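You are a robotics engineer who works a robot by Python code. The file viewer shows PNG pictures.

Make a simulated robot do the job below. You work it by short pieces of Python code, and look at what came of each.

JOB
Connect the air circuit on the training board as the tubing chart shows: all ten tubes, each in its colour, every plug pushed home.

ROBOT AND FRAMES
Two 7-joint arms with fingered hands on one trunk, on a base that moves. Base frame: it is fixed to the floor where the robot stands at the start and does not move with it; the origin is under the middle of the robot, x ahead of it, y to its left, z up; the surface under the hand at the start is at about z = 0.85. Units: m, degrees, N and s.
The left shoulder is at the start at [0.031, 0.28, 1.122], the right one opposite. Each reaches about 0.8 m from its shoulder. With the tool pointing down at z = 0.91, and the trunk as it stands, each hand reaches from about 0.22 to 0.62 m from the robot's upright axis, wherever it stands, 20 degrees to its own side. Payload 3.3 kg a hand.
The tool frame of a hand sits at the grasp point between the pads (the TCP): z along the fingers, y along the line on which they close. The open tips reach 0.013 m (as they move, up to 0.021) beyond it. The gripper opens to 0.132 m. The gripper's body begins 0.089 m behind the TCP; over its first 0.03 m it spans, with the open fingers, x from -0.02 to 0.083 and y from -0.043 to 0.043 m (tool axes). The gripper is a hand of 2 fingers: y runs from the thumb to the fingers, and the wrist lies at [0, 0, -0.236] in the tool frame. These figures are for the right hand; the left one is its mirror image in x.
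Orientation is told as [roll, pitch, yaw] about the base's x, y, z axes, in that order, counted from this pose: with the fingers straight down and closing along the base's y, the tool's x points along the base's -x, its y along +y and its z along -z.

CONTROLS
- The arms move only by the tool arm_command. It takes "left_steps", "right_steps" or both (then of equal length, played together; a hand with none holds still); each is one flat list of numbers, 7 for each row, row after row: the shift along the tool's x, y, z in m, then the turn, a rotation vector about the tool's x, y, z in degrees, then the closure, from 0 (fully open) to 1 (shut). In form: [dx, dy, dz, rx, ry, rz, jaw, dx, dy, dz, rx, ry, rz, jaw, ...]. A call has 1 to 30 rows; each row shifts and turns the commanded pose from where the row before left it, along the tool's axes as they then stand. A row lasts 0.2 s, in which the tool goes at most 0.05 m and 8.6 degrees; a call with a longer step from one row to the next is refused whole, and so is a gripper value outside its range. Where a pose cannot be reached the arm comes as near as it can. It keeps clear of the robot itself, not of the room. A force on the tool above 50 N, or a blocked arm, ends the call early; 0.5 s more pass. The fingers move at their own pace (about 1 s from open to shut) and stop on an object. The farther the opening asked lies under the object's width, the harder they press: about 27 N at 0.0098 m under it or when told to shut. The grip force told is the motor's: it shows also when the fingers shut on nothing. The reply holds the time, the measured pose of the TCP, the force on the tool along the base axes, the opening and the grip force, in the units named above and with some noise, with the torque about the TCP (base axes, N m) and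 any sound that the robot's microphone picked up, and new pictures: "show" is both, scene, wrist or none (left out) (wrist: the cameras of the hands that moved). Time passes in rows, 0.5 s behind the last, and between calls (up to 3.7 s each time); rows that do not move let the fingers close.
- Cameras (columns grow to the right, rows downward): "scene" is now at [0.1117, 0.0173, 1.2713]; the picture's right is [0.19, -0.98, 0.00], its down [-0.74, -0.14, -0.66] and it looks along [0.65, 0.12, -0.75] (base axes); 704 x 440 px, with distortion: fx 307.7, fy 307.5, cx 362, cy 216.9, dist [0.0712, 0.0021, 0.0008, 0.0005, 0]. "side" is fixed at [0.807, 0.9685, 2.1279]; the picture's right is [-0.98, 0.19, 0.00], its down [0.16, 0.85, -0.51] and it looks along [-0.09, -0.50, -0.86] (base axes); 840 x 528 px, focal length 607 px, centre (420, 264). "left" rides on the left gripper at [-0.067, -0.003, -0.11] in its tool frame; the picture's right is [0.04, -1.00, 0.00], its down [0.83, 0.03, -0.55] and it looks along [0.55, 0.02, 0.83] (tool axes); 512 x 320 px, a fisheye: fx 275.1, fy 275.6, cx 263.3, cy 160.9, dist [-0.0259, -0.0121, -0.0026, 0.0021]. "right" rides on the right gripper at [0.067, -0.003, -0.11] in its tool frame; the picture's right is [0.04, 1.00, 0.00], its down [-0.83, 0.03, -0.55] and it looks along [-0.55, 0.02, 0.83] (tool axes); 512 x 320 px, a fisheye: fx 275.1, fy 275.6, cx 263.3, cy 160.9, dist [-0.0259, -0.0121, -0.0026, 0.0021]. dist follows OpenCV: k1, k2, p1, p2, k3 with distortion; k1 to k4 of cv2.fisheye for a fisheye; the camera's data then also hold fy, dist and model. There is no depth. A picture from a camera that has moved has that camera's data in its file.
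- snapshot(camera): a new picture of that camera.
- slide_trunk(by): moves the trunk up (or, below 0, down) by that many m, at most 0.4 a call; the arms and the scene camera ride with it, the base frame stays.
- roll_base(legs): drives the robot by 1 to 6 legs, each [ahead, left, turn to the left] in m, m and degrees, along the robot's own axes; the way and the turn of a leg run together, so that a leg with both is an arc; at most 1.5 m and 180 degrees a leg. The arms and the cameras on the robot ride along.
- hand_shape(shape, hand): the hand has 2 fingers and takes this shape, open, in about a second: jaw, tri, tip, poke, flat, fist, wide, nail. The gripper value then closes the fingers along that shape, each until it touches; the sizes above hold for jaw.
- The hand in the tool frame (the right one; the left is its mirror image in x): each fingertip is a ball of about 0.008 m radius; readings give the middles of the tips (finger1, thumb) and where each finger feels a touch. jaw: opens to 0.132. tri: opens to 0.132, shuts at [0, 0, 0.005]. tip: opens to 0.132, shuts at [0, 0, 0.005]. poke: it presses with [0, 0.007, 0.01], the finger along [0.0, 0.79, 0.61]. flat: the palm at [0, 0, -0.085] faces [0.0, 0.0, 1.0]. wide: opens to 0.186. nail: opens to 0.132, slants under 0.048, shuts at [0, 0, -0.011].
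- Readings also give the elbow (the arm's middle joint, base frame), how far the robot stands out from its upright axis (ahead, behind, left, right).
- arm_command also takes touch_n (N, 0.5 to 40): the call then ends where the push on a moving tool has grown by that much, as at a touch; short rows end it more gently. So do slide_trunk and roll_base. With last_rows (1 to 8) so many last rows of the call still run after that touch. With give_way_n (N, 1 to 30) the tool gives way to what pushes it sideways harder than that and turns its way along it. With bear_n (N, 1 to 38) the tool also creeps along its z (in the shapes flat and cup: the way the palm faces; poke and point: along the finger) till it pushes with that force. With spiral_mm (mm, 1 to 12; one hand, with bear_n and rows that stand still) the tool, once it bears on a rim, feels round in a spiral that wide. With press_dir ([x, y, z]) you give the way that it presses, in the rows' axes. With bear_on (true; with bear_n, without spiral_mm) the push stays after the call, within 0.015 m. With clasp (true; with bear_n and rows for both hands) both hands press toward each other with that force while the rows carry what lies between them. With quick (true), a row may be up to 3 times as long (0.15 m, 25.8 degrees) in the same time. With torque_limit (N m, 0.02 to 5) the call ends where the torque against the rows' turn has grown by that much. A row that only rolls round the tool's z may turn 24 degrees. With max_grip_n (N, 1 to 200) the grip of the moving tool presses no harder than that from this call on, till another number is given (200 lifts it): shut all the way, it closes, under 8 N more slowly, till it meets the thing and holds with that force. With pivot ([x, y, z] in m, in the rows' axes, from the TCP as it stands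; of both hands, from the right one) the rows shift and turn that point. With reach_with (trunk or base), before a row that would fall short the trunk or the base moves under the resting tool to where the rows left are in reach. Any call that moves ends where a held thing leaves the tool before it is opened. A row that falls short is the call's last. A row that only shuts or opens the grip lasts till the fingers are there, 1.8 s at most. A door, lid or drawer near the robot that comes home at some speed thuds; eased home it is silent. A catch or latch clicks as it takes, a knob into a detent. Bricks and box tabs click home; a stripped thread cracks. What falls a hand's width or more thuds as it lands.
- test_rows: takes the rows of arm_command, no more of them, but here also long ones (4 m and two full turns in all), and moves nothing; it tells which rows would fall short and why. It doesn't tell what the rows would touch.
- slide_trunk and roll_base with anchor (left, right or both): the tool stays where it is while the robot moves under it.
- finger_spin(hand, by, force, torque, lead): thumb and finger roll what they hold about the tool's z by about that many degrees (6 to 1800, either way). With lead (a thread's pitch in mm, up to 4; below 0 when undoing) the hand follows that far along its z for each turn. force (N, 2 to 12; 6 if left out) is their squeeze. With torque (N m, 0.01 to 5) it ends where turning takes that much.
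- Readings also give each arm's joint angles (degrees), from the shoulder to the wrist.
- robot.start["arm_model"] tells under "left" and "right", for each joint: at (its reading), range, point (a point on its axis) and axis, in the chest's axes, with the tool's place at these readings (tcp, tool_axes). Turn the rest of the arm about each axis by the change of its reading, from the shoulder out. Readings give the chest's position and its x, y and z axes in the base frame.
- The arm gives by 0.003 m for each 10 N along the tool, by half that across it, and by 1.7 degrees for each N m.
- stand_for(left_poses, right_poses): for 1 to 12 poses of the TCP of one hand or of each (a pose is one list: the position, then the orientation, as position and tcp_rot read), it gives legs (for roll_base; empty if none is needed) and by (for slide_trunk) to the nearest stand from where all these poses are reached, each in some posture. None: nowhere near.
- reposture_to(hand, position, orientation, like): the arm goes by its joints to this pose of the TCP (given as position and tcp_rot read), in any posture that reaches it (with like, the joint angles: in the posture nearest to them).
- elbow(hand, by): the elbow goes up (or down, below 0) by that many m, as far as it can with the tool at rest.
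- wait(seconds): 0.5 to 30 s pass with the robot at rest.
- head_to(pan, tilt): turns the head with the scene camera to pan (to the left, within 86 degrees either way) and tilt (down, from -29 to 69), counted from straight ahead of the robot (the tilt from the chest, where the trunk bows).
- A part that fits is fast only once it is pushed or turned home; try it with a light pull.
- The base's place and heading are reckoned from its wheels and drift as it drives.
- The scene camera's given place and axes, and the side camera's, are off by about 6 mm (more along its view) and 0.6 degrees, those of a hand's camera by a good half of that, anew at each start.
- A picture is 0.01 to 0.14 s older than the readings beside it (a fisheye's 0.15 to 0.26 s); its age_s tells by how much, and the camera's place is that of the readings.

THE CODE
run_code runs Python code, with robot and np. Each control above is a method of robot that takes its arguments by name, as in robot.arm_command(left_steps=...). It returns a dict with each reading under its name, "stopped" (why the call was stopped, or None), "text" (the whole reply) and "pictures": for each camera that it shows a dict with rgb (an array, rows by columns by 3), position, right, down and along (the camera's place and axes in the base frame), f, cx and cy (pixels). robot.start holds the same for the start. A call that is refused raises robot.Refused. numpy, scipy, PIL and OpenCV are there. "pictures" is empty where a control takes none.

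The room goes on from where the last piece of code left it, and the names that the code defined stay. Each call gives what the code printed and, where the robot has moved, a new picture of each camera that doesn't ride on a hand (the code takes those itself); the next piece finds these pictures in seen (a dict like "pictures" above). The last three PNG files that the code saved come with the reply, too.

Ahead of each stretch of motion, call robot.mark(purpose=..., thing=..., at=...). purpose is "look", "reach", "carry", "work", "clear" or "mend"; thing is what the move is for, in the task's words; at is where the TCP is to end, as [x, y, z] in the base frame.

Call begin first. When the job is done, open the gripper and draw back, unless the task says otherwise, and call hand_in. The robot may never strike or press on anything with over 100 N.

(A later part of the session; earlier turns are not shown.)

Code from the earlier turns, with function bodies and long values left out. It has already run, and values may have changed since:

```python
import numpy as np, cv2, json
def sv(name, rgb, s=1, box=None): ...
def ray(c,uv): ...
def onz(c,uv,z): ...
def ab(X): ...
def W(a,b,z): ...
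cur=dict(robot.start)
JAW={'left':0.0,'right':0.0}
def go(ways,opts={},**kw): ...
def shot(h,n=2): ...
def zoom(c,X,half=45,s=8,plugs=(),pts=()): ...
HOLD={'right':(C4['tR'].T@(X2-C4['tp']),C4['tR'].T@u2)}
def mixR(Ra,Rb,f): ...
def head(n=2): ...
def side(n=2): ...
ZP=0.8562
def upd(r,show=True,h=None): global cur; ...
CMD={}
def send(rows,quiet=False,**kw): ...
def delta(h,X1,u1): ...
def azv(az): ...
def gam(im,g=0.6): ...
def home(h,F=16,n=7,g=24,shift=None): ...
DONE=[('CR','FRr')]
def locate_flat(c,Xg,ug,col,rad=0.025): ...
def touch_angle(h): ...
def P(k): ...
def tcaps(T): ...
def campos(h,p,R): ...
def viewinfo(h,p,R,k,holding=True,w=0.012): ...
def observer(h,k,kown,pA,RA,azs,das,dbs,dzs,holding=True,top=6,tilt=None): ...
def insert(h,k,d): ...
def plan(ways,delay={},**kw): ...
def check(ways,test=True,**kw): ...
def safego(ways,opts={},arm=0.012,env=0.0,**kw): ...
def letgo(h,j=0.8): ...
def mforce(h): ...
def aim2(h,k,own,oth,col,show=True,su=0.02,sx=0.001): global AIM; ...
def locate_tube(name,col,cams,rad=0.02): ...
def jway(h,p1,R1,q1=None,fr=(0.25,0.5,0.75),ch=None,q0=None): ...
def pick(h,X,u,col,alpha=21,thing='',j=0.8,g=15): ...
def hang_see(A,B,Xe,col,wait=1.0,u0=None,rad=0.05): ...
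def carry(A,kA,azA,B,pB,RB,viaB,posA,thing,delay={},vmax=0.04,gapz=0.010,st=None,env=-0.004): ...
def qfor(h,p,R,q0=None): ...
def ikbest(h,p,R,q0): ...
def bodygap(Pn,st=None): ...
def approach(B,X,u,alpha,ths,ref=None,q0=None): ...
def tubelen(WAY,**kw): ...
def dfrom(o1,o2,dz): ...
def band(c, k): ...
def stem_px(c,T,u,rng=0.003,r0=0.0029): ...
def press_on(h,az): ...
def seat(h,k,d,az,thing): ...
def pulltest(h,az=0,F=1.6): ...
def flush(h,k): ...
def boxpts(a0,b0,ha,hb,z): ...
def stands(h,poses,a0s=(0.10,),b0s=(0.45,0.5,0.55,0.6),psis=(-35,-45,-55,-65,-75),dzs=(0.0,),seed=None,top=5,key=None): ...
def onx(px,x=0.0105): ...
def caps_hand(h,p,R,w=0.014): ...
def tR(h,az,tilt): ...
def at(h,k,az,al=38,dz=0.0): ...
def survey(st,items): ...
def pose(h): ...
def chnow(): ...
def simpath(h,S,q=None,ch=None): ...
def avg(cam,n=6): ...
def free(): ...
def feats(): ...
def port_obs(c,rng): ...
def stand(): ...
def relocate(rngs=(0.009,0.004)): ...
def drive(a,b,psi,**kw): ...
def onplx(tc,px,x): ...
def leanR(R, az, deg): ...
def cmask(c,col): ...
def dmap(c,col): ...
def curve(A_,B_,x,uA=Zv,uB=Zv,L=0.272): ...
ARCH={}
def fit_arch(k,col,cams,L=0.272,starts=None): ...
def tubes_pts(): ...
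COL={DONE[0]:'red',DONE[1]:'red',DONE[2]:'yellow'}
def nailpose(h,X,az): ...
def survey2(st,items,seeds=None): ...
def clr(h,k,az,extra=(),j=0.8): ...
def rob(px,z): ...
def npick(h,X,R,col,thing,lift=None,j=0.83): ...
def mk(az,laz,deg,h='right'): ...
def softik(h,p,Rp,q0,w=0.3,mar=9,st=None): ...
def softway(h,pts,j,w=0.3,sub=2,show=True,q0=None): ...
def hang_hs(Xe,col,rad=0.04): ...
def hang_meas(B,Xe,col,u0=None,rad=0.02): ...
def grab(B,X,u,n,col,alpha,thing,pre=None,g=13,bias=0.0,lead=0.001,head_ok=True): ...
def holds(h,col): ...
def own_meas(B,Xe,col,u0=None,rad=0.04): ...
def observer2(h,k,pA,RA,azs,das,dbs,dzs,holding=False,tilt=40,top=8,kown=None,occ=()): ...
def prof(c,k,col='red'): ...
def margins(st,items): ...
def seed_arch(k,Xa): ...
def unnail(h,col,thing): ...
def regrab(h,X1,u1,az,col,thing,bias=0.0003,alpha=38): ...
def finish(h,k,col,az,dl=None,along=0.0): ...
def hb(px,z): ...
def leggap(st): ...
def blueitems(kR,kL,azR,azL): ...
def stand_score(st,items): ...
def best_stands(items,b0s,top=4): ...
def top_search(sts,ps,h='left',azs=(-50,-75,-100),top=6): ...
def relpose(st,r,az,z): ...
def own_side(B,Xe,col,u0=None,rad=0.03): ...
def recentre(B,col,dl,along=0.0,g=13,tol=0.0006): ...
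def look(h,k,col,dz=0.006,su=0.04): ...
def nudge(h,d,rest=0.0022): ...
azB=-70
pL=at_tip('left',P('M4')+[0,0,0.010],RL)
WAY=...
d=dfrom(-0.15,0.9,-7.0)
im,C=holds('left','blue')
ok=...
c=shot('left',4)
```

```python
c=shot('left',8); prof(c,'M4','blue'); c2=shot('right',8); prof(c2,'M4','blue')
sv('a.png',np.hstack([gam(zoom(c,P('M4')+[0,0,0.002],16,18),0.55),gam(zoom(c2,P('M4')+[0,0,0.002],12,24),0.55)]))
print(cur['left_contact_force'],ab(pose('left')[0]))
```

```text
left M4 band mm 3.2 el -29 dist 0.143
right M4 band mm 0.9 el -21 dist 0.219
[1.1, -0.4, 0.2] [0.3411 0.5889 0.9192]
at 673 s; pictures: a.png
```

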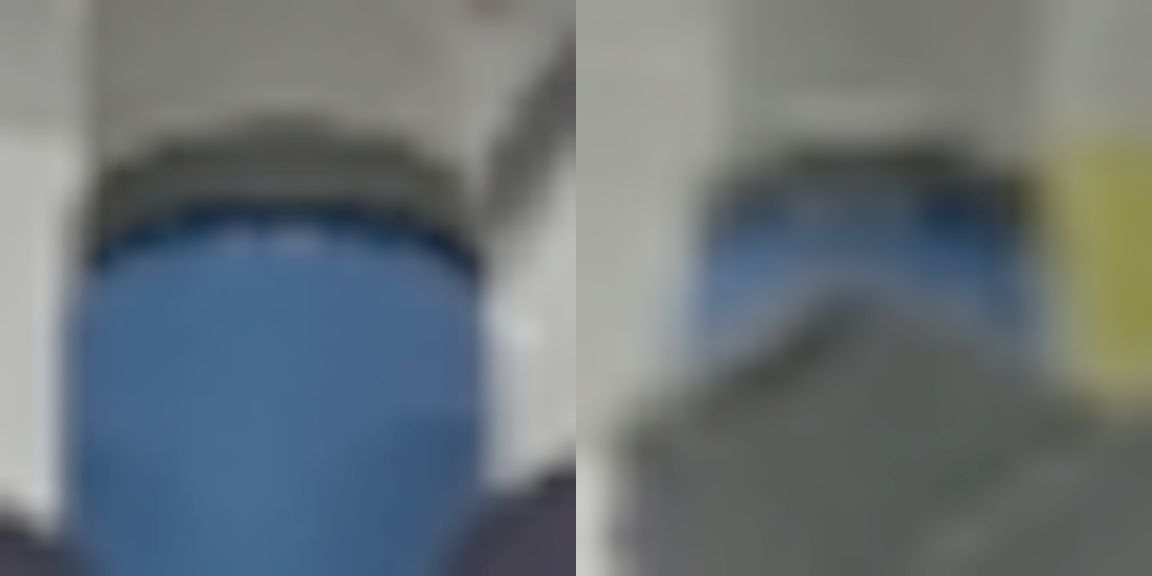

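```python
robot.mark(purpose='work',thing='press the blue plug home at manifold port 4',at=list(pose('left')[0]+[0,0,-0.003]))
sn=home('left',14,5,26); print(sn,touch_angle('left'))
c=shot('left',8); prof(c,'M4','blue'); c2=shot('right',8)
sv('a.png',np.hstack([gam(zoom(c,P('M4')+[0,0,0.002],16,18),0.55),gam(zoom(c2,P('M4')+[0,0,0.002],12,24),0.55)]))
```

```text
t 674.8 stopped: None []
  left ab [0.3416 0.5893 0.9165] F [-0.7, 1.3, 14.0] w 0.0103 26.3 tips [[-0.2, 12.1, 3.8], [0.2, -9.9, 4.8]] touch [[0.0009, 0.0065, 0.0047], [0.0011, -0.0047, 0.0035]] q [98.0, 27.0, -116.0, 114.0, -32.0, -24.0, 26.0]
sank 4.7
False n-offset 0.7 mm, tips 22.0 apart
left M4 band mm 2.7 el -26 dist 0.142
at 675 s; pictures: scene, side, a.png
```

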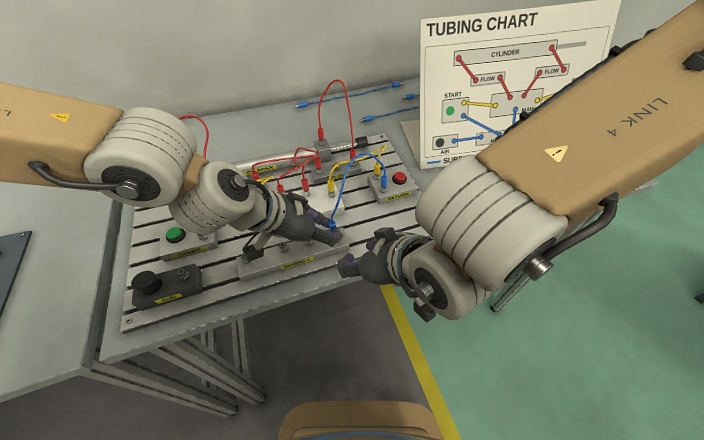

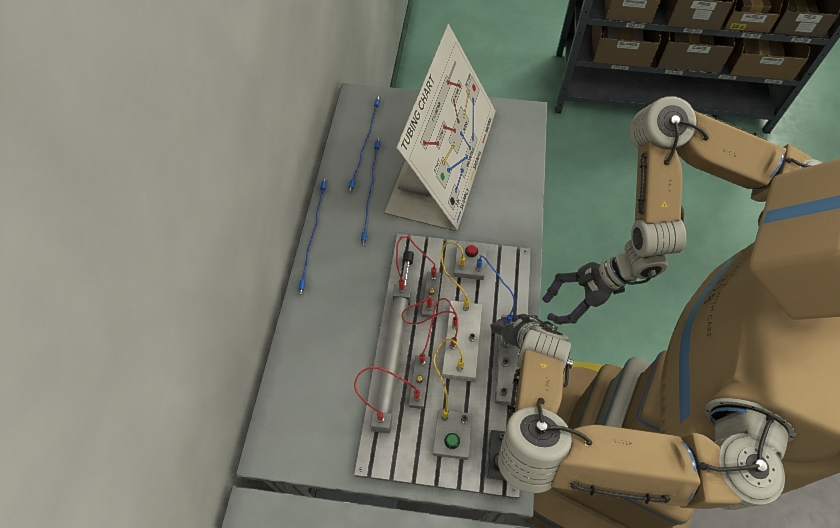

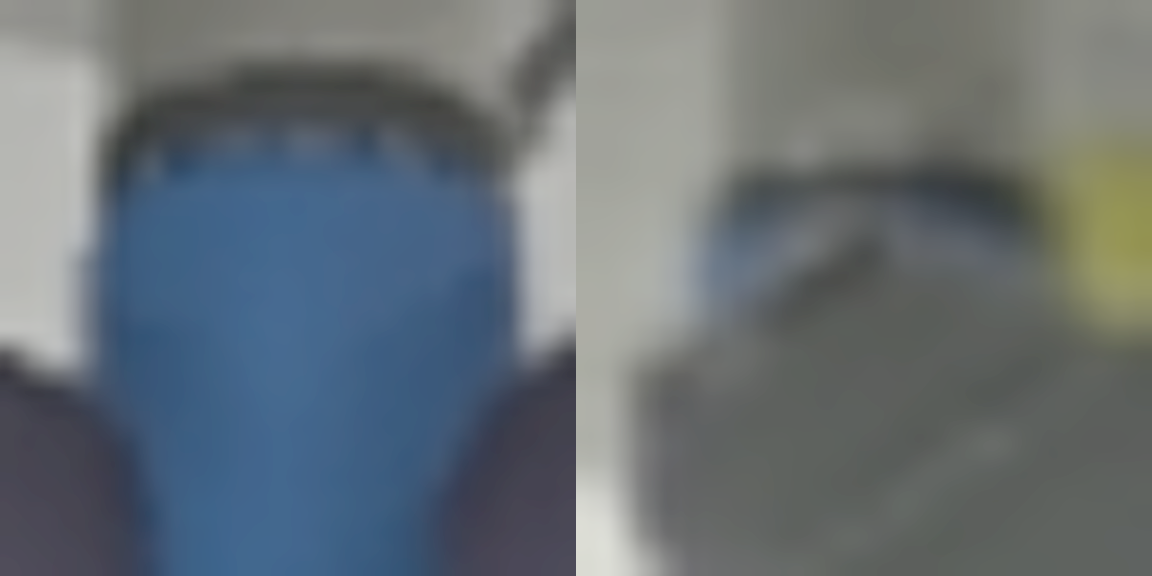

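```python
robot.mark(purpose='clear',thing='first blue tube, manifold end',at=list(pose('left')[0]+[0,0,0.005]))
p,R=pose('left'); send({'left':np.array([list(R.T@np.array([0,0,0.0025]))+[0,0,0,1.0]]*2+[[0,0,0,0,0,0,0.8]]*2)})
c=shot('left',6); prof(c,'M4','blue'); sv('a.png',gam(zoom(c,P('M4')+[0,0,0.002],24,12),0.55))
DONE.append(('Rn','M4')); COL[('Rn','M4')]='blue'
seed_arch(('Rn','M4'),W(.375,.52,1.01)); H=head(2); S_=side(2)
fit_arch(('Rn','M4'),'blue',[H,S_]); sv('b.png',np.hstack([zoom(H,ARCH[('Rn','M4')][20],70,4,[],list(ARCH[('Rn','M4')])),zoom(S_,ARCH[('Rn','M4')][20],70,4,[],list(ARCH[('Rn','M4')]))]))
for nm,X in (('B3',W(.707,.384,0)),('B4',W(.768,.228,0)),('B2',W(.827,.536,0))):
    for st in [(.11,.3,-50,.1),(.11,.35,-45,.1),(.11,.3,-60,.1),(.11,.25,-55,.1)]:
        survey2(st,[(nm,'left',nailpose('left',X,-90))])
```

```text
t 676.2 stopped: None []
  left ab [0.3398 0.5914 0.9141] F [0.7, -0.2, 1.6] w 0.0255 0.0 tips [[0.6, 20.5, 4.3], [0.3, -21.2, 5.7]] touch None q [98.0, 26.0, -116.0, 114.0, -33.0, -24.0, 27.0]
   meas-cmd left [-1.5  1.4 -6.2] [0.54 0.03 0.07]
left M4 band mm 2.4 el -26 dist 0.143
len 0.238
('Rn', 'M4') cost 5.6 top [0.391 0.53  1.016] mid [0.391 0.53  1.016]
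stand (0.11, 0.3, -50, 0.1)
   B3 d 0.395 m 10 [90, 75, -103, 95, -74, -2, -20] arm {'chart': 0.06, 'tubes': 0.11} hand {'chart': 0.07, 'tubes': 0.108, 'wall': 0.119}
stand (0.11, 0.35, -45, 0.1)
   B3 d 0.426 m 12 [94, 56, -110, 84, -72, 2, -17] arm {'chart': 0.06, 'tubes': 0.11} hand {'chart': 0.07, 'tubes': 0.108, 'wall': 0.119}
stand (0.11, 0.3, -60, 0.1)
   B3 d 0.367 m 14 [62, 94, -80, 105, -70, -3, -20] arm {'chart': 0.06, 'tubes': 0.11} hand {'chart': 0.07, 'tubes': 0.108, 'wall': 0.119}
stand (0.11, 0.25, -55, 0.1)
   B3 d 0.376 m 13 [64, 93, -81, 102, -71, -2, -26] arm {'chart': 0.06, 'tubes': 0.11} hand {'chart': 0.07, 'tubes': 0.108, 'wall': 0.119}
stand (0.11, 0.3, -50, 0.1)
   B4 d 0.5 m 12 [91, 36, -113, 44, -72, 16, -29] arm {'chart': 0.03, 'tubes': 0.15} hand {'chart': 0.11, 'tubes': 0.246, 'wall': 0.058}
stand (0.11, 0.35, -45, 0.1)
   B4 NO 0.547
stand (0.11, 0.3, -60, 0.1)
   B4 d 0.462 m 12 [92, 60, -108, 68, -72, 7, -21] arm {'chart': 0.06, 'tubes': 0.14} hand {'chart': 0.11, 'tubes': 0.246, 'wall': 0.058}
stand (0.11, 0.25, -55, 0.1)
   B4 d 0.461 m 12 [92, 60, -108, 68, -72, 7, -25] arm {'chart': 0.05, 'tubes': 0.15} hand {'chart': 0.11, 'tubes': 0.246, 'wall': 0.058}
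stand (0.11, 0.3, -50, 0.1)
   B2 d 0.508 m 11 [86, 70, -109, 36, -73, 19, -71] arm {'chart': 0.18, 'tubes': 0.11} hand {'chart': 0.261, 'tubes': 0.176, 'wall': -0.001}
stand (0.11, 0.35, -45, 0.1)
   B2 d 0.516 m 14 [89, 53, -120, 29, -70, 27, -63] arm {'chart': 0.19, 'tubes': 0.1} hand {'chart': 0.261, 'tubes': 0.176, 'wall': -0.001}
stand (0.11, 0.3, -60, 0.1)
   B2 d 0.495 m 16 [60, 91, -85, 51, -68, 18, -67] arm {'chart': 0.18, 'tubes': 0.12} hand {'chart': 0.261, 'tubes': 0.176, 'wall': -0.001}
stand (0.11, 0.25, -55, 0.1)
   B2 d 0.513 m 13 [78, 81, -104, 32, -71, 23, -80] arm {'chart': 0.14, 'tubes': 0.1} hand {'chart': 0.261, 'tubes': 0.176, 'wall': -0.001}
at 676 s; pictures: scene, side, a.png, b.png
```

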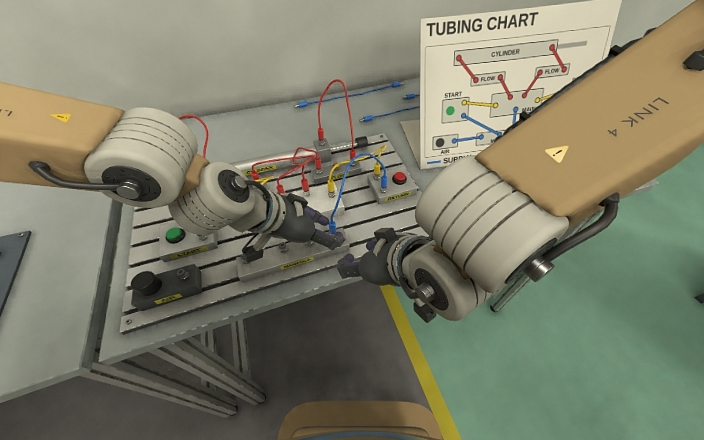

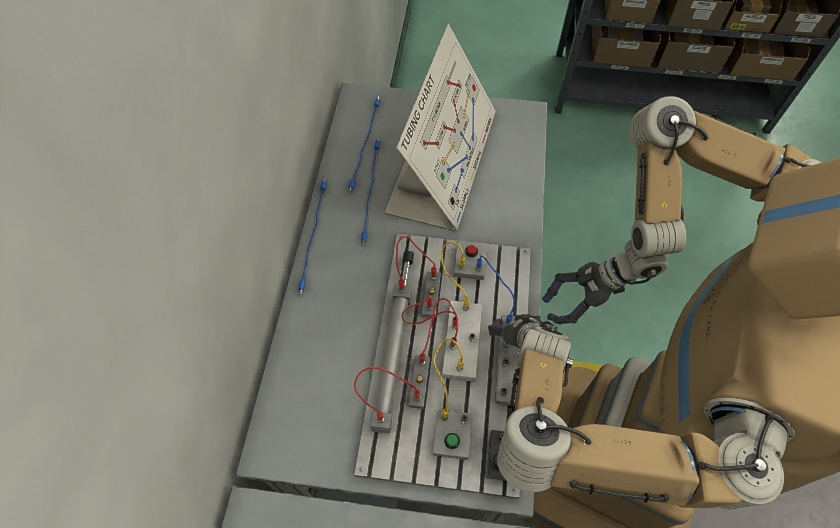

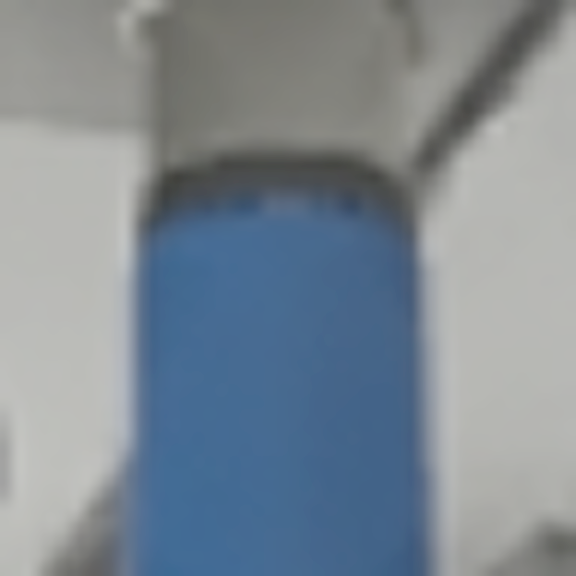

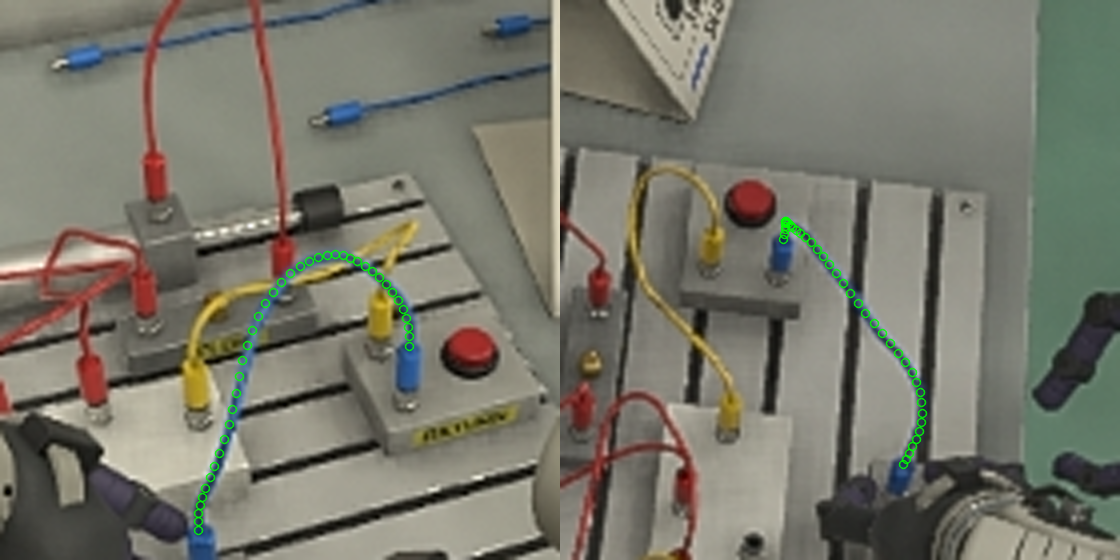

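```python
X3=W(.707,.384,0)
for st in [(.08,.45,-30,.1),(.08,.45,-40,.1),(.08,.5,-45,.1),(.08,.4,-35,.1),(.08,.4,-45,.1),(.05,.4,-45,.1),(.1,.42,-40,.1),(.1,.35,-30,.1),(.1,.35,-40,.1)]:
    survey2(st,[('B3','left',nailpose('left',X3,-90))])
```

```text
stand (0.08, 0.45, -30, 0.1)
   B3 NO 0.562
stand (0.08, 0.45, -40, 0.1)
   B3 d 0.516 m 15 [91, 16, -124, 31, -69, 28, -28] arm {'chart': 0.04, 'tubes': 0.09} hand {'chart': 0.07, 'tubes': 0.108, 'wall': 0.119}
stand (0.08, 0.5, -45, 0.1)
   B3 d 0.519 m 17 [91, 15, -128, 30, -67, 32, -23] arm {'chart': 0.03, 'tubes': 0.09} hand {'chart': 0.07, 'tubes': 0.108, 'wall': 0.119}
stand (0.08, 0.4, -35, 0.1)
   B3 d 0.515 m 15 [91, 15, -123, 32, -69, 27, -33] arm {'chart': 0.04, 'tubes': 0.09} hand {'chart': 0.07, 'tubes': 0.108, 'wall': 0.119}
stand (0.08, 0.4, -45, 0.1)
   B3 d 0.471 m 13 [93, 43, -111, 64, -71, 9, -22] arm {'chart': 0.05, 'tubes': 0.1} hand {'chart': 0.07, 'tubes': 0.108, 'wall': 0.119}
stand (0.05, 0.4, -45, 0.1)
   B3 d 0.497 m 13 [92, 37, -113, 47, -71, 15, -32] arm {'chart': 0.05, 'tubes': 0.1} hand {'chart': 0.07, 'tubes': 0.108, 'wall': 0.119}
stand (0.1, 0.42, -40, 0.1)
   B3 d 0.484 m 13 [93, 30, -113, 57, -71, 13, -21] arm {'chart': 0.05, 'tubes': 0.1} hand {'chart': 0.07, 'tubes': 0.108, 'wall': 0.119}
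stand (0.1, 0.35, -30, 0.1)
   B3 d 0.5 m 13 [92, 21, -115, 46, -71, 17, -32] arm {'chart': 0.05, 'tubes': 0.1} hand {'chart': 0.07, 'tubes': 0.108, 'wall': 0.119}
stand (0.1, 0.35, -40, 0.1)
   B3 d 0.455 m 13 [94, 45, -111, 72, -71, 7, -22] arm {'chart': 0.06, 'tubes': 0.11} hand {'chart': 0.07, 'tubes': 0.108, 'wall': 0.119}
at 676 s; pictures: none, as the robot has not moved
```

```python
st=stand(); pl,Rl=pose('left'); pr,Rr=pose('right')
pLr=relpose(st,.5,42,1.16); RLr=tR('left',st[2]-48,18)
pRr=relpose(st,.39,-3,1.085); RRr=tR('right',st[2]+35,35)
WAY={'left':[(pl-Rl[:,2]*0.035+[0,0,0.005],Rl,0.8),(pl-Rl[:,2]*0.07+[0,0,0.04],Rl,0.8),(pLr,RLr,0.8)],'right':[(pr+W(-0.005,-0.012,0.05),mixR(Rr,RRr,.4),0.8),(pRr,RRr,0.65)]}
robot.mark(purpose='clear',thing='first blue tube',at=list(pLr))
r=safego(WAY,vmax=0.04)
if r:
    robot.mark(purpose='reach',thing='second blue tube',at=list(W(.707,.384,.9)))
    upd(robot.hand_shape(shape='nail',hand='left'),False); JAW['left']=0.0; CMD.clear()
    drive(.09,.38,-42); print(stand())
```

```text
left q [ 148.   54. -116.  106.  -84.   36.    4.] ikerr 0.0 {'chart': (0.298, 0), 'table': (0.059, 0), 'wall': (0.452, 12), 'parts': (0.014, 0), 'tubes': (0.007, 0)}
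right q [125.  12. -99. 121. -62.  -6.  77.] ikerr 0.0 {'chart': (0.302, 0), 'table': (0.084, 0), 'wall': (0.585, 12), 'parts': (0.07, 0), 'tubes': (0.072, 0)}
arm-arm 0.021 at 0 of 13 end 0.288
   ['every row is in reach']
t 679.2 stopped: None []
  left ab [0.386  0.8652 1.1625] F [0.4, 0.2, 0.5] w 0.0248 0.1 tips [[0.6, 20.5, 4.3], [0.3, -21.2, 5.7]] touch None q [153.0, 52.0, -123.0, 106.0, -79.0, 38.0, 5.0]
  right ab [0.276  0.5261 1.0857] F [0.1, -0.2, -0.9] w 0.0462 0.0 tips [[0.0, 30.4, 4.9], [0.5, -31.9, 4.6]] touch None q [127.0, 13.0, -100.0, 122.0, -62.0, -6.0, 78.0]
   meas-cmd left [ 2.8 -2.8 -3. ] [ 0.66  0.06 -0.03]
   meas-cmd right [-2.5 -1.4  1.1] [-0.05 -0.32 -0.1 ]
  err left [ 3.8 -2.1  1. ] 0.16
  err right [-0.9 -1.5 -0. ] 0.25
leg [  0.3    -0.169 -22.344]
t 683.2 stopped: None []
  left ab [0.5922 0.3754 1.1611] F [-0.2, -0.3, -0.1] w 0.1313 0.0 tips [[-0.1, 73.0, 4.7], [-0.4, -73.3, 4.7]] touch None q [153.0, 52.0, -123.0, 106.0, -79.0, 38.0, 5.0]
  right ab [0.3636 0.1019 1.0854] F [-0.4, 0.0, -0.6] w 0.0462 0.0 tips [[0.0, 30.4, 4.9], [0.5, -31.9, 4.6]] touch None q [127.0, 13.0, -100.0, 122.0, -62.0, -6.0, 78.0]
(np.float64(0.0913614916499372), np.float64(0.3821847826955409), np.float64(-41.45579453613617))
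at 683 s; pictures: scene, side
```

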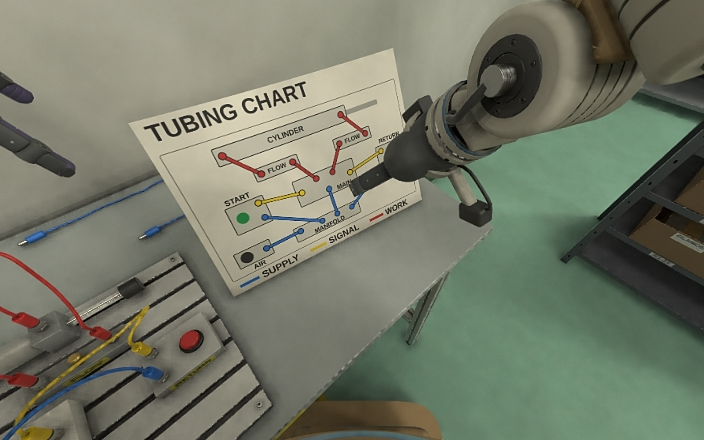

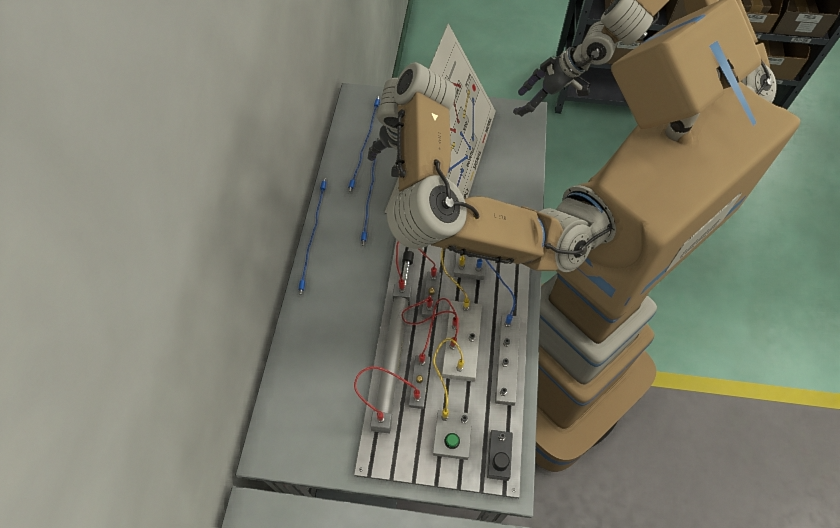

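```python
H=head(3); Xh,uh=locate_flat(H,W(.707,.384,ZP),W(0,1,0),'blue'); print(ab(Xh),ab(uh)); sv('a.png',zoom(H,Xh,30,10,[(Xh,uh)]))
azp=np.degrees(np.arctan2(-ab(uh)[1],-ab(uh)[0])); print('az',azp)
Rn_=tR('left',azp,0); p0,R0=pose('left'); pA=np.r_[Xh[:2],0.895]
wl=softway('left',[(W(.665,.40,1.12),mixR(R0,Rn_,.5)),(pA+W(-.005,.005,.10),Rn_,1),(pA,Rn_,9)],0.83)
res=check({'left':wl},vmax=0.035)
```

```text
plug [0.7069 0.382  0.8562] dir [-0.053  0.999  0.   ] r,L 0.0062 0.0242 n 37 rms px 0.19
[0.7069 0.382  0.8562] [-0.0535  0.9986  0.    ]
az -86.93431435813983
[0.665 0.4   1.12 ] z [ 0.11 -0.22 -0.97] x [ 0.07 -0.97  0.23] [149, 50, -135, 98, -75, 30, -1]
[0.702 0.387 0.995] z [ 0.03 -0.02 -1.  ] x [ 0.06 -1.    0.03] [125, 38, -138, 81, -67, 28, -7]
[0.707 0.382 0.895] z [ 0. -0. -1.] x [ 0.05 -1.    0.  ] [109, 36, -138, 73, -58, 24, -7]
left q [ 102.   39. -122.   68.  -70.   17.  -15.] ikerr 0.0 {'chart': (0.06, 11), 'table': (0.031, 11), 'wall': (0.12, 11), 'parts': (0.057, 11), 'tubes': (0.091, 9)}
arm-arm 0.298 at 0 of 12 end 0.345
   ['every row is in reach']
at 683 s; pictures: scene, side, a.png
```

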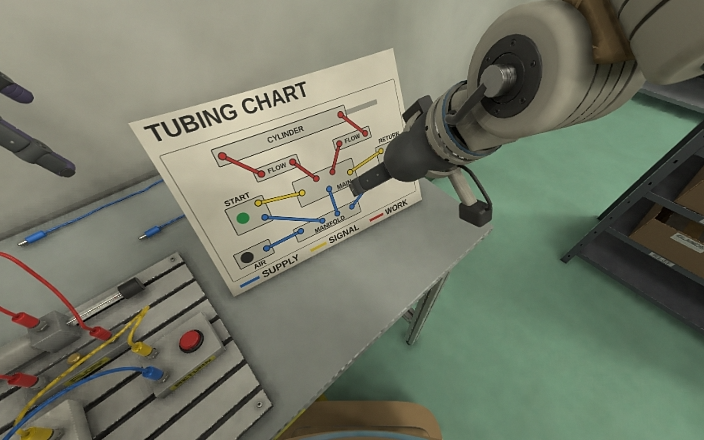

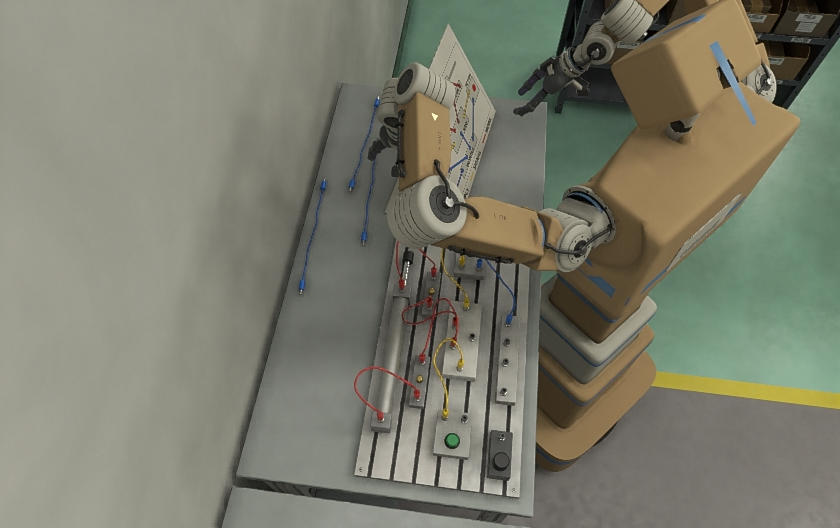

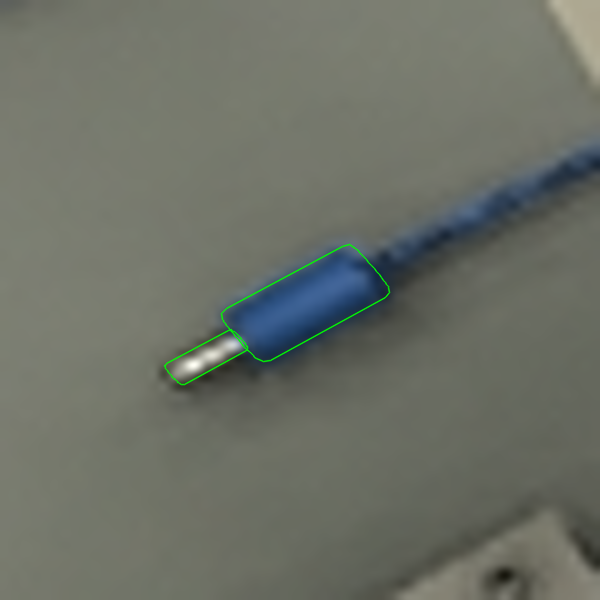

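```python
robot.mark(purpose='reach',thing='second blue tube',at=list(pA))
r=go({'left':wl},vmax=0.035)
C=shot('left'); Xp,up=locate_flat(C,Xh,uh,'blue'); print(ab(Xp),ab(up)); sv('a.png',zoom(C,Xp,70,4,[(Xp,up)]))
```

```text
t 686.2 stopped: None []
  left ab [0.7036 0.381  0.8976] F [0.1, -0.2, 0.6] w 0.0212 0.1 tips [[-0.1, 19.1, -10.3], [-0.2, -19.8, -12.0]] touch None q [106.0, 39.0, -127.0, 72.0, -67.0, 19.0, -12.0]
   meas-cmd left [ 0.7 -0.5  1.4] [-0.06  0.04 -0.2 ]
  err left [ 0.7 -0.5  1.4] 0.21
plug [0.7101 0.3817 0.8562] dir [-0.053  0.999  0.   ] r,L 0.0062 0.0242 n 93 rms px 0.13
[0.7101 0.3817 0.8562] [-0.0534  0.9986  0.    ]
at 686 s; pictures: scene, side, a.png
```

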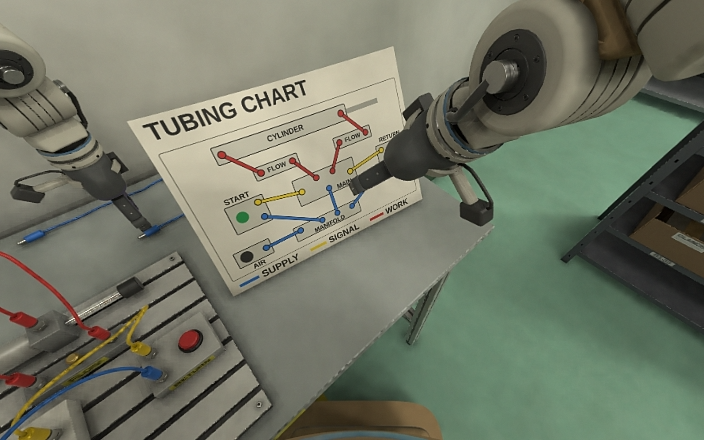

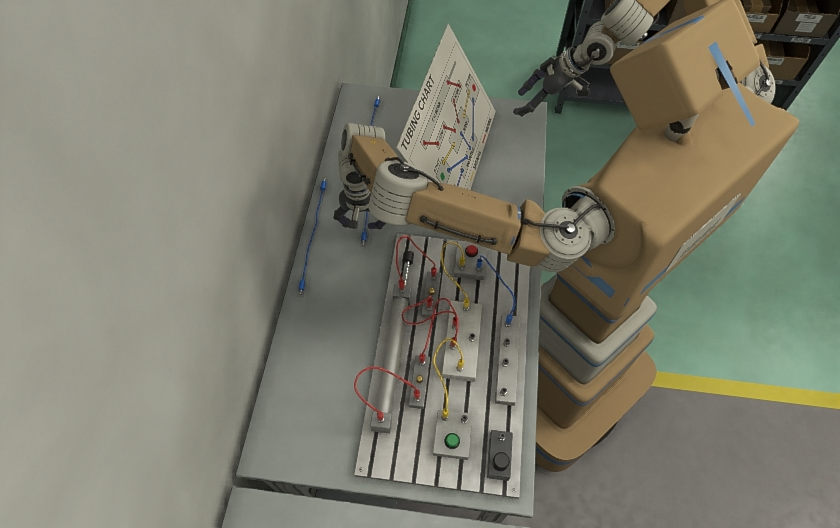

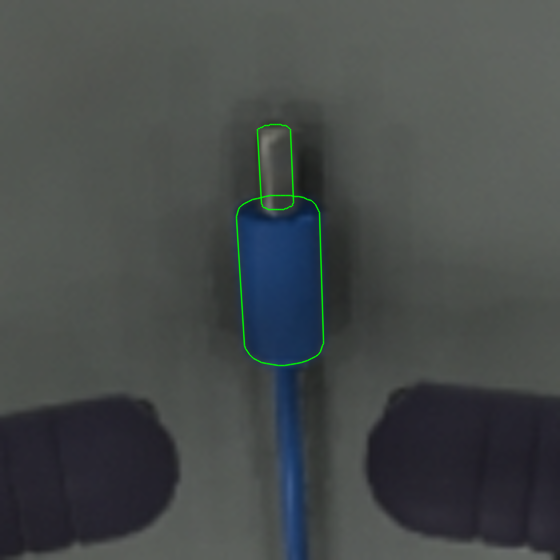

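```python
npick('left',Xp,Rn_,'blue','second blue tube'); print(touch_angle('left'),cur['left_finger_force'])
```

```text
t 687.7 stopped: None []
  left ab [0.7062 0.3797 0.8491] F [0.4, -0.9, -0.7] w 0.0215 0.1 tips [[-0.1, 19.1, -10.3], [-0.2, -19.8, -12.0]] touch None q [97.0, 38.0, -123.0, 66.0, -64.0, 15.0, -15.0]
   meas-cmd left [ 0.1 -0.8 -0.4] [-0.15  0.13 -0.37]
  err left [-0.6 -0.3 -1.8] 0.21
t 690.7 stopped: None []
  left ab [0.7083 0.3795 0.8468] F [0.5, 1.1, 2.3] w 0.0096 7.2 tips [[-0.6, 11.7, -12.0], [-0.2, -13.9, -12.1]] touch [[-0.0011, 0.0062, -0.0101], [-0.0001, -0.0081, -0.0105]] q [96.0, 38.0, -123.0, 66.0, -63.0, 15.0, -15.0]
t 691.8 stopped: None []
  left ab [0.708  0.3795 0.8701] F [0.1, 0.7, -0.1] w 0.0082 9.9 tips [[0.3, 10.9, -11.2], [0.3, -13.1, -12.6]] touch [[0.0, 0.0055, -0.0101], [-0.0001, -0.0072, -0.0111]] q [99.0, 39.0, -122.0, 68.0, -66.0, 16.0, -15.0]
   meas-cmd left [ 0.2 -0.2 -1.1] [-0.19 -0.07  0.02]
left in tool [ -1.1  -1.8 -11. ] alpha 90.5 side -0.3 delta -16.1 ahead 1.2 tip [-25.2  -1.9 -11.1]
n-offset 1.3 mm, tips 24.0 apart 9.9
at 692 s; pictures: scene, side, a.png
```

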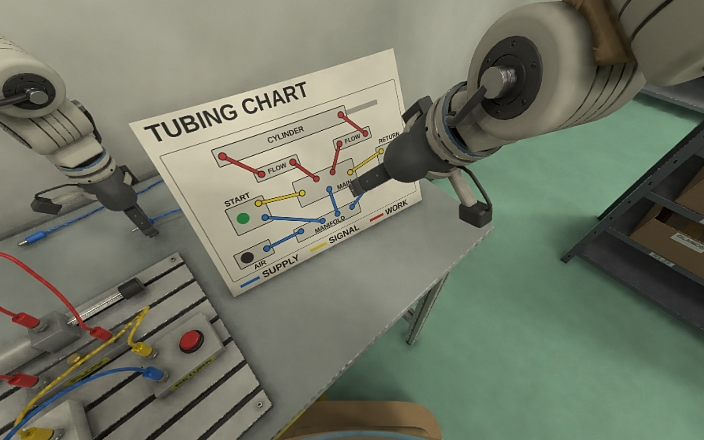

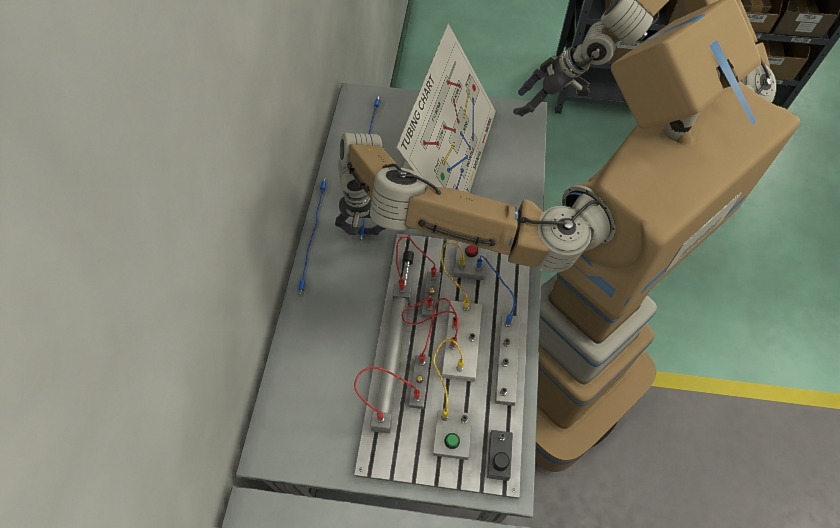

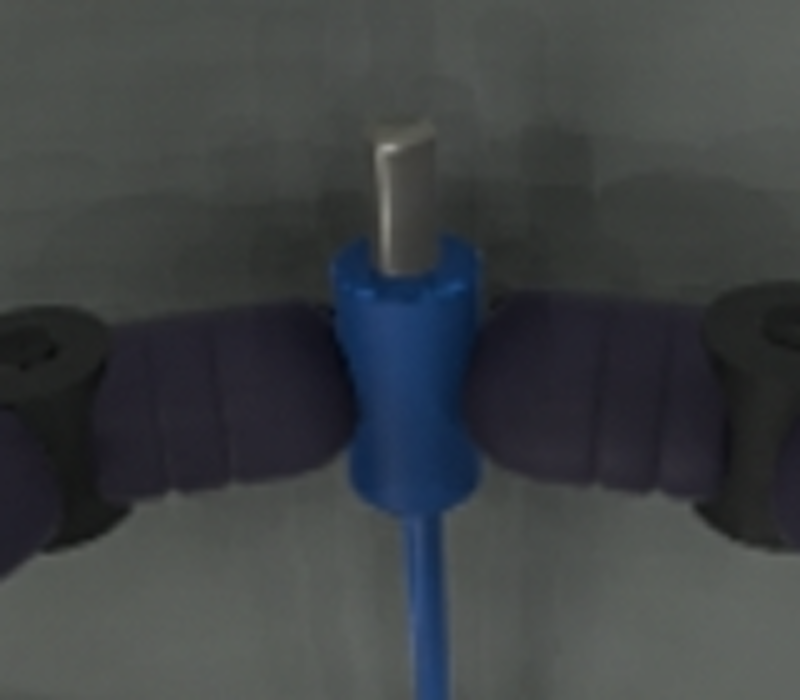

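```python
p0,R0=pose('left')
wl=softway('left',[(W(.71,.365,1.0),mk(-87,-60,5,'left')),(W(.705,.39,1.16),mk(-87,-40,15,'left')),(W(.67,.425,1.29),mk(-85,-30,28,'left')),(W(.58,.43,1.32),mk(-85,-40,28,'left')),(W(.50,.42,1.32),mk(-85,-55,25,'left'))],1.0)
res=check({'left':wl},vmax=0.03)
print(ab(ARCH[('CR','FRr')][::5]).round(3))
```

```text
[0.71  0.365 1.   ] z [ 0.03 -0.11 -0.99] x [ 0.04 -0.99  0.11] [117, 42, -122, 74, -75, 23, -14]
[0.705 0.39  1.16 ] z [ 0.18 -0.25 -0.95] x [ 0.   -0.97  0.25] [150, 44, -136, 86, -75, 32, -12]
[0.67  0.425 1.29 ] z [ 0.05 -0.88 -0.47] x [-0.09 -0.47  0.88] [162, 81, -114, 90, -77, 41, -21]
[0.58 0.43 1.32] z [ 0.02 -0.93 -0.36] x [-0.26 -0.35  0.9 ] [161, 92, -94, 113, -76, 41, -9]
[0.5  0.42 1.32] z [-0.07 -0.88 -0.46] x [-0.19 -0.44  0.88] [161, 88, -85, 123, -76, 49, 12]
left q [136.  87. -60. 123. -78.  49.  12.] ikerr 0.0 {'chart': (0.057, 0), 'table': (0.015, 0), 'wall': (0.12, 0), 'parts': (0.057, 0), 'tubes': (0.098, 2)}
arm-arm 0.33 at 23 of 24 end 0.33
   ['every row is in reach']
[[0.588 0.543 0.944]
 [0.594 0.54  0.978]
 [0.598 0.529 1.01 ]
 [0.6   0.508 1.036]
 [0.586 0.483 1.034]
 [0.566 0.484 1.006]
 [0.545 0.487 0.981]
 [0.527 0.49  0.954]
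 [0.522 0.489 0.922]]
at 692 s; pictures: scene, side
```

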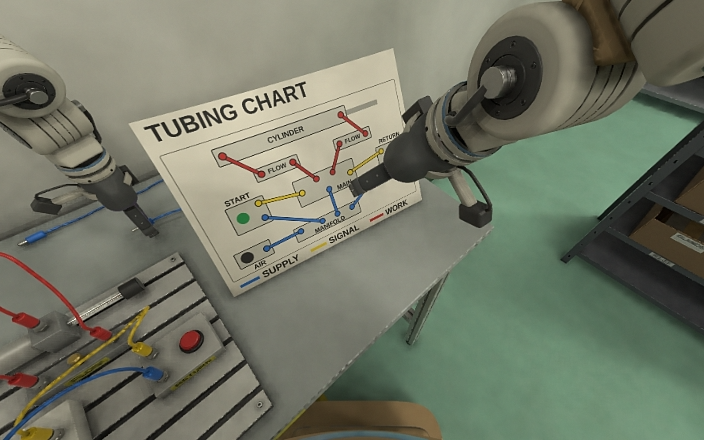

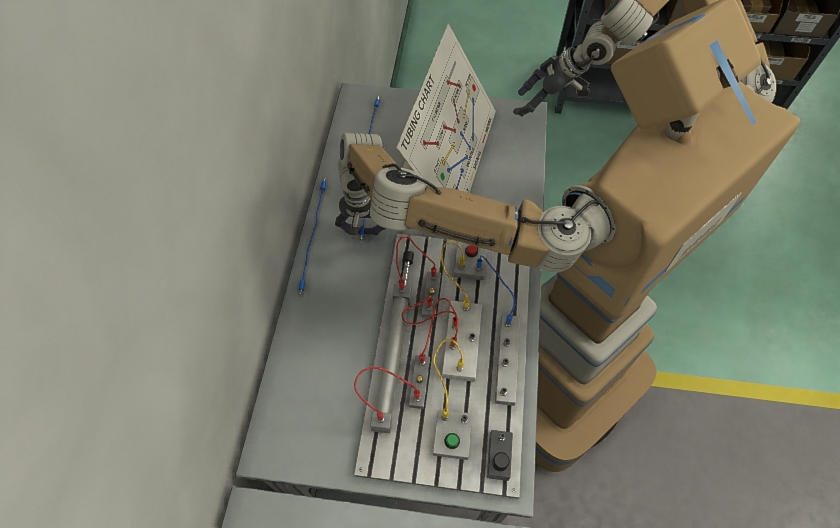

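```python
print(ab(ARCH[('Rf','VR')][::5]).round(3))
wl=softway('left',[(W(.71,.365,1.0),mk(-87,-60,5,'left')),(W(.705,.39,1.15),mk(-87,-40,15,'left')),(W(.675,.435,1.27),mk(-85,-30,28,'left'),0.5),(W(.59,.445,1.295),mk(-85,-40,30,'left'),0.5),(W(.51,.44,1.295),mk(-85,-55,30,'left'),0.5)],1.0)
res=check({'left':wl},vmax=0.03)
```

```text
[[0.46  0.455 0.926]
 [0.472 0.44  0.947]
 [0.501 0.428 0.935]
 [0.51  0.44  0.909]
 [0.505 0.471 0.905]
 [0.492 0.497 0.922]
 [0.476 0.522 0.937]
 [0.456 0.545 0.948]
 [0.441 0.563 0.928]]
[0.71  0.365 1.   ] z [ 0.03 -0.11 -0.99] x [ 0.04 -0.99  0.11] [117, 42, -122, 74, -75, 23, -14]
[0.705 0.39  1.15 ] z [ 0.16 -0.24 -0.96] x [ 0.   -0.97  0.24] [148, 45, -135, 86, -75, 32, -12]
[0.675 0.435 1.27 ] z [ 0.29 -0.29 -0.91] x [ 0.03 -0.95  0.31] [170, 41, -142, 86, -84, 40, -15]
[0.59  0.445 1.295] z [ 0.24 -0.9  -0.36] x [-0.29 -0.42  0.86] [149, 99, -77, 126, -77, 31, -4]
[0.51  0.44  1.295] z [ 0.12 -0.9  -0.43] x [-0.18 -0.44  0.88] [137, 97, -56, 135, -76, 44, 18]
left q [136.  97. -54. 135. -76.  44.  18.] ikerr 0.0262 {'chart': (0.057, 0), 'table': (0.015, 0), 'wall': (0.12, 0), 'parts': (0.057, 0), 'tubes': (0.098, 2)}
arm-arm 0.336 at 24 of 25 end 0.336
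   ['left hand would fall short: row 15, 16, 17, 18, 19, 20, 21, 22, 23, 25 (row 15: joint 1, 5 at its end (1 is at the shoulder); short by 0.004 m and 0.0 degrees; another posture of the arm reaches the last pose; with reach_with the robot looks for a place from which the rows are in reach)']
at 692 s; pictures: scene, side
```

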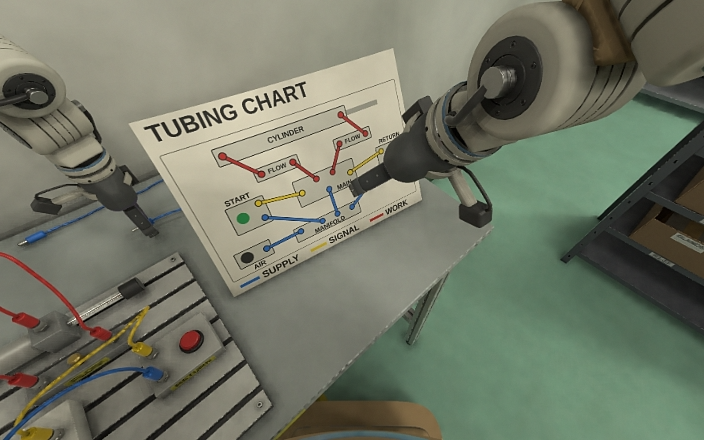

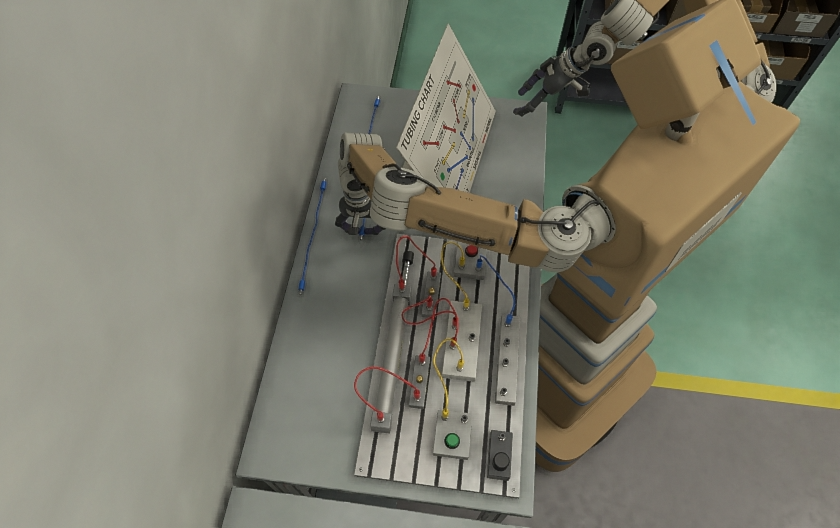

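```python
wl=softway('left',[(W(.71,.365,1.0),mk(-87,-60,5,'left')),(W(.705,.39,1.16),mk(-87,-40,15,'left')),(W(.67,.435,1.29),mk(-85,-30,28,'left')),(W(.585,.445,1.31),mk(-85,-40,28,'left')),(W(.505,.425,1.305),mk(-85,-55,25,'left'))],1.0)
robot.mark(purpose='carry',thing='second blue tube',at=list(wl[-1][0]))
r=safego({'left':wl},vmax=0.03)
if r: print(touch_angle('left'),cur['left_finger_force'])
```

```text
[0.71  0.365 1.   ] z [ 0.03 -0.11 -0.99] x [ 0.04 -0.99  0.11] [117, 42, -122, 74, -75, 23, -14]
[0.705 0.39  1.16 ] z [ 0.18 -0.25 -0.95] x [ 0.   -0.97  0.25] [150, 44, -136, 86, -75, 32, -12]
[0.67  0.435 1.29 ] z [ 0.05 -0.91 -0.41] x [-0.1  -0.41  0.9 ] [162, 85, -112, 91, -77, 41, -22]
[0.585 0.445 1.31 ] z [ 0.06 -0.95 -0.31] x [-0.28 -0.31  0.91] [158, 98, -90, 116, -76, 40, -11]
[0.505 0.425 1.305] z [-0.04 -0.89 -0.45] x [-0.21 -0.43  0.88] [158, 92, -82, 127, -76, 47, 11]
left q [130.  92. -55. 127. -75.  47.  11.] ikerr 0.0 {'chart': (0.057, 0), 'table': (0.015, 0), 'wall': (0.12, 0), 'parts': (0.057, 0), 'tubes': (0.098, 2)}
arm-arm 0.328 at 23 of 24 end 0.328
   ['every row is in reach']
t 696.9 stopped: None []
  left ab [0.5023 0.4257 1.3035] F [-0.2, 0.0, -0.6] w 0.0081 10.3 tips [[0.3, 10.9, -11.2], [0.3, -13.1, -12.6]] touch [[0.0007, 0.0046, -0.011], [-0.0004, -0.0071, -0.0112]] q [149.0, 91.0, -73.0, 127.0, -76.0, 48.0, 12.0]
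   meas-cmd left [-0.5  1.1 -3.6] [0.33 0.07 0.36]
  err left [ 0.3  0.3 -1.9] 0.63
n-offset 0.8 mm, tips 24.0 apart 10.3
at 698 s; pictures: scene, side
```

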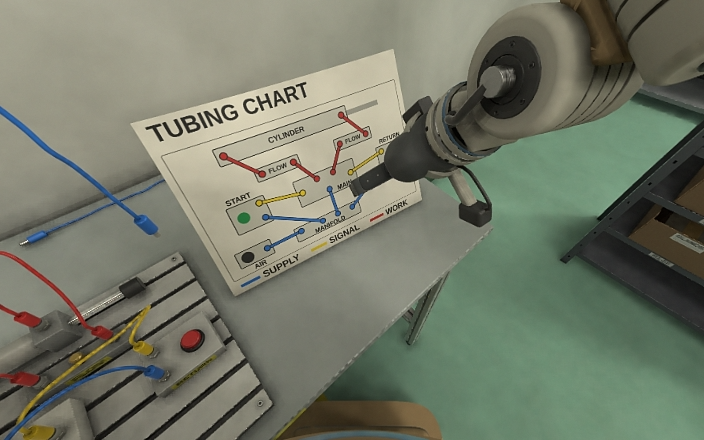

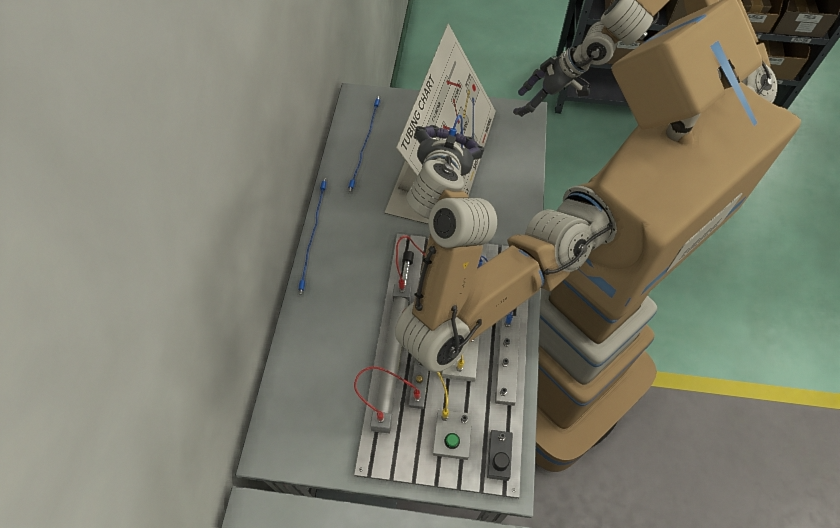

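```python
H=head(1); d_=ray(H,np.array([147,227.]))[0]
for z in (1.02,1.05,1.08,1.11): print(ab(onz(H,np.array([147,227.]),z)[0]))
print(leggap((-.10,.80,-20)))
robot.mark(purpose='carry',thing='second blue tube to the main valve',at=list(relpose((-.10,.80,-20),.416,47.5,1.305)))
drive(-.10,.80,-20); H=relocate(); print(touch_angle('left'),cur['left_finger_force'])
```

```text
[0.5476 0.3652 1.02  ]
[0.5154 0.3611 1.05  ]
[0.4832 0.3569 1.08  ]
[0.451  0.3528 1.11  ]
0.098
leg [-0.38   0.263 21.456]
t 703.7 stopped: None []
  left ab [0.2621 0.9973 1.3041] F [-0.5, 0.3, -0.5] w 0.0072 9.8 tips [[0.3, 10.9, -11.2], [0.3, -13.1, -12.6]] touch [[0.0002, 0.0058, -0.0106], [0.0002, -0.0067, -0.0104]] q [149.0, 91.0, -73.0, 127.0, -76.0, 48.0, 12.0]
  right ab [0.2553 0.6471 1.0852] F [-0.7, 0.4, -1.0] w 0.0462 0.0 tips [[0.0, 30.4, 4.9], [0.5, -31.9, 4.6]] touch None q [126.0, 13.0, -100.0, 122.0, -62.0, -6.0, 78.0]
n 5 shift mm [-3.6 -8.8] deg -0.8 res [0.9 0.8 1.9 0.7 1.4]
n 5 shift mm [-0.1 -0.2] deg 0.0 res [1.3 0.3 1.4 0.8 1.6]
stand [ -0.103   0.792 -20.26 ]
n-offset 1.4 mm, tips 24.0 apart 9.8
at 706 s; pictures: scene, side
```

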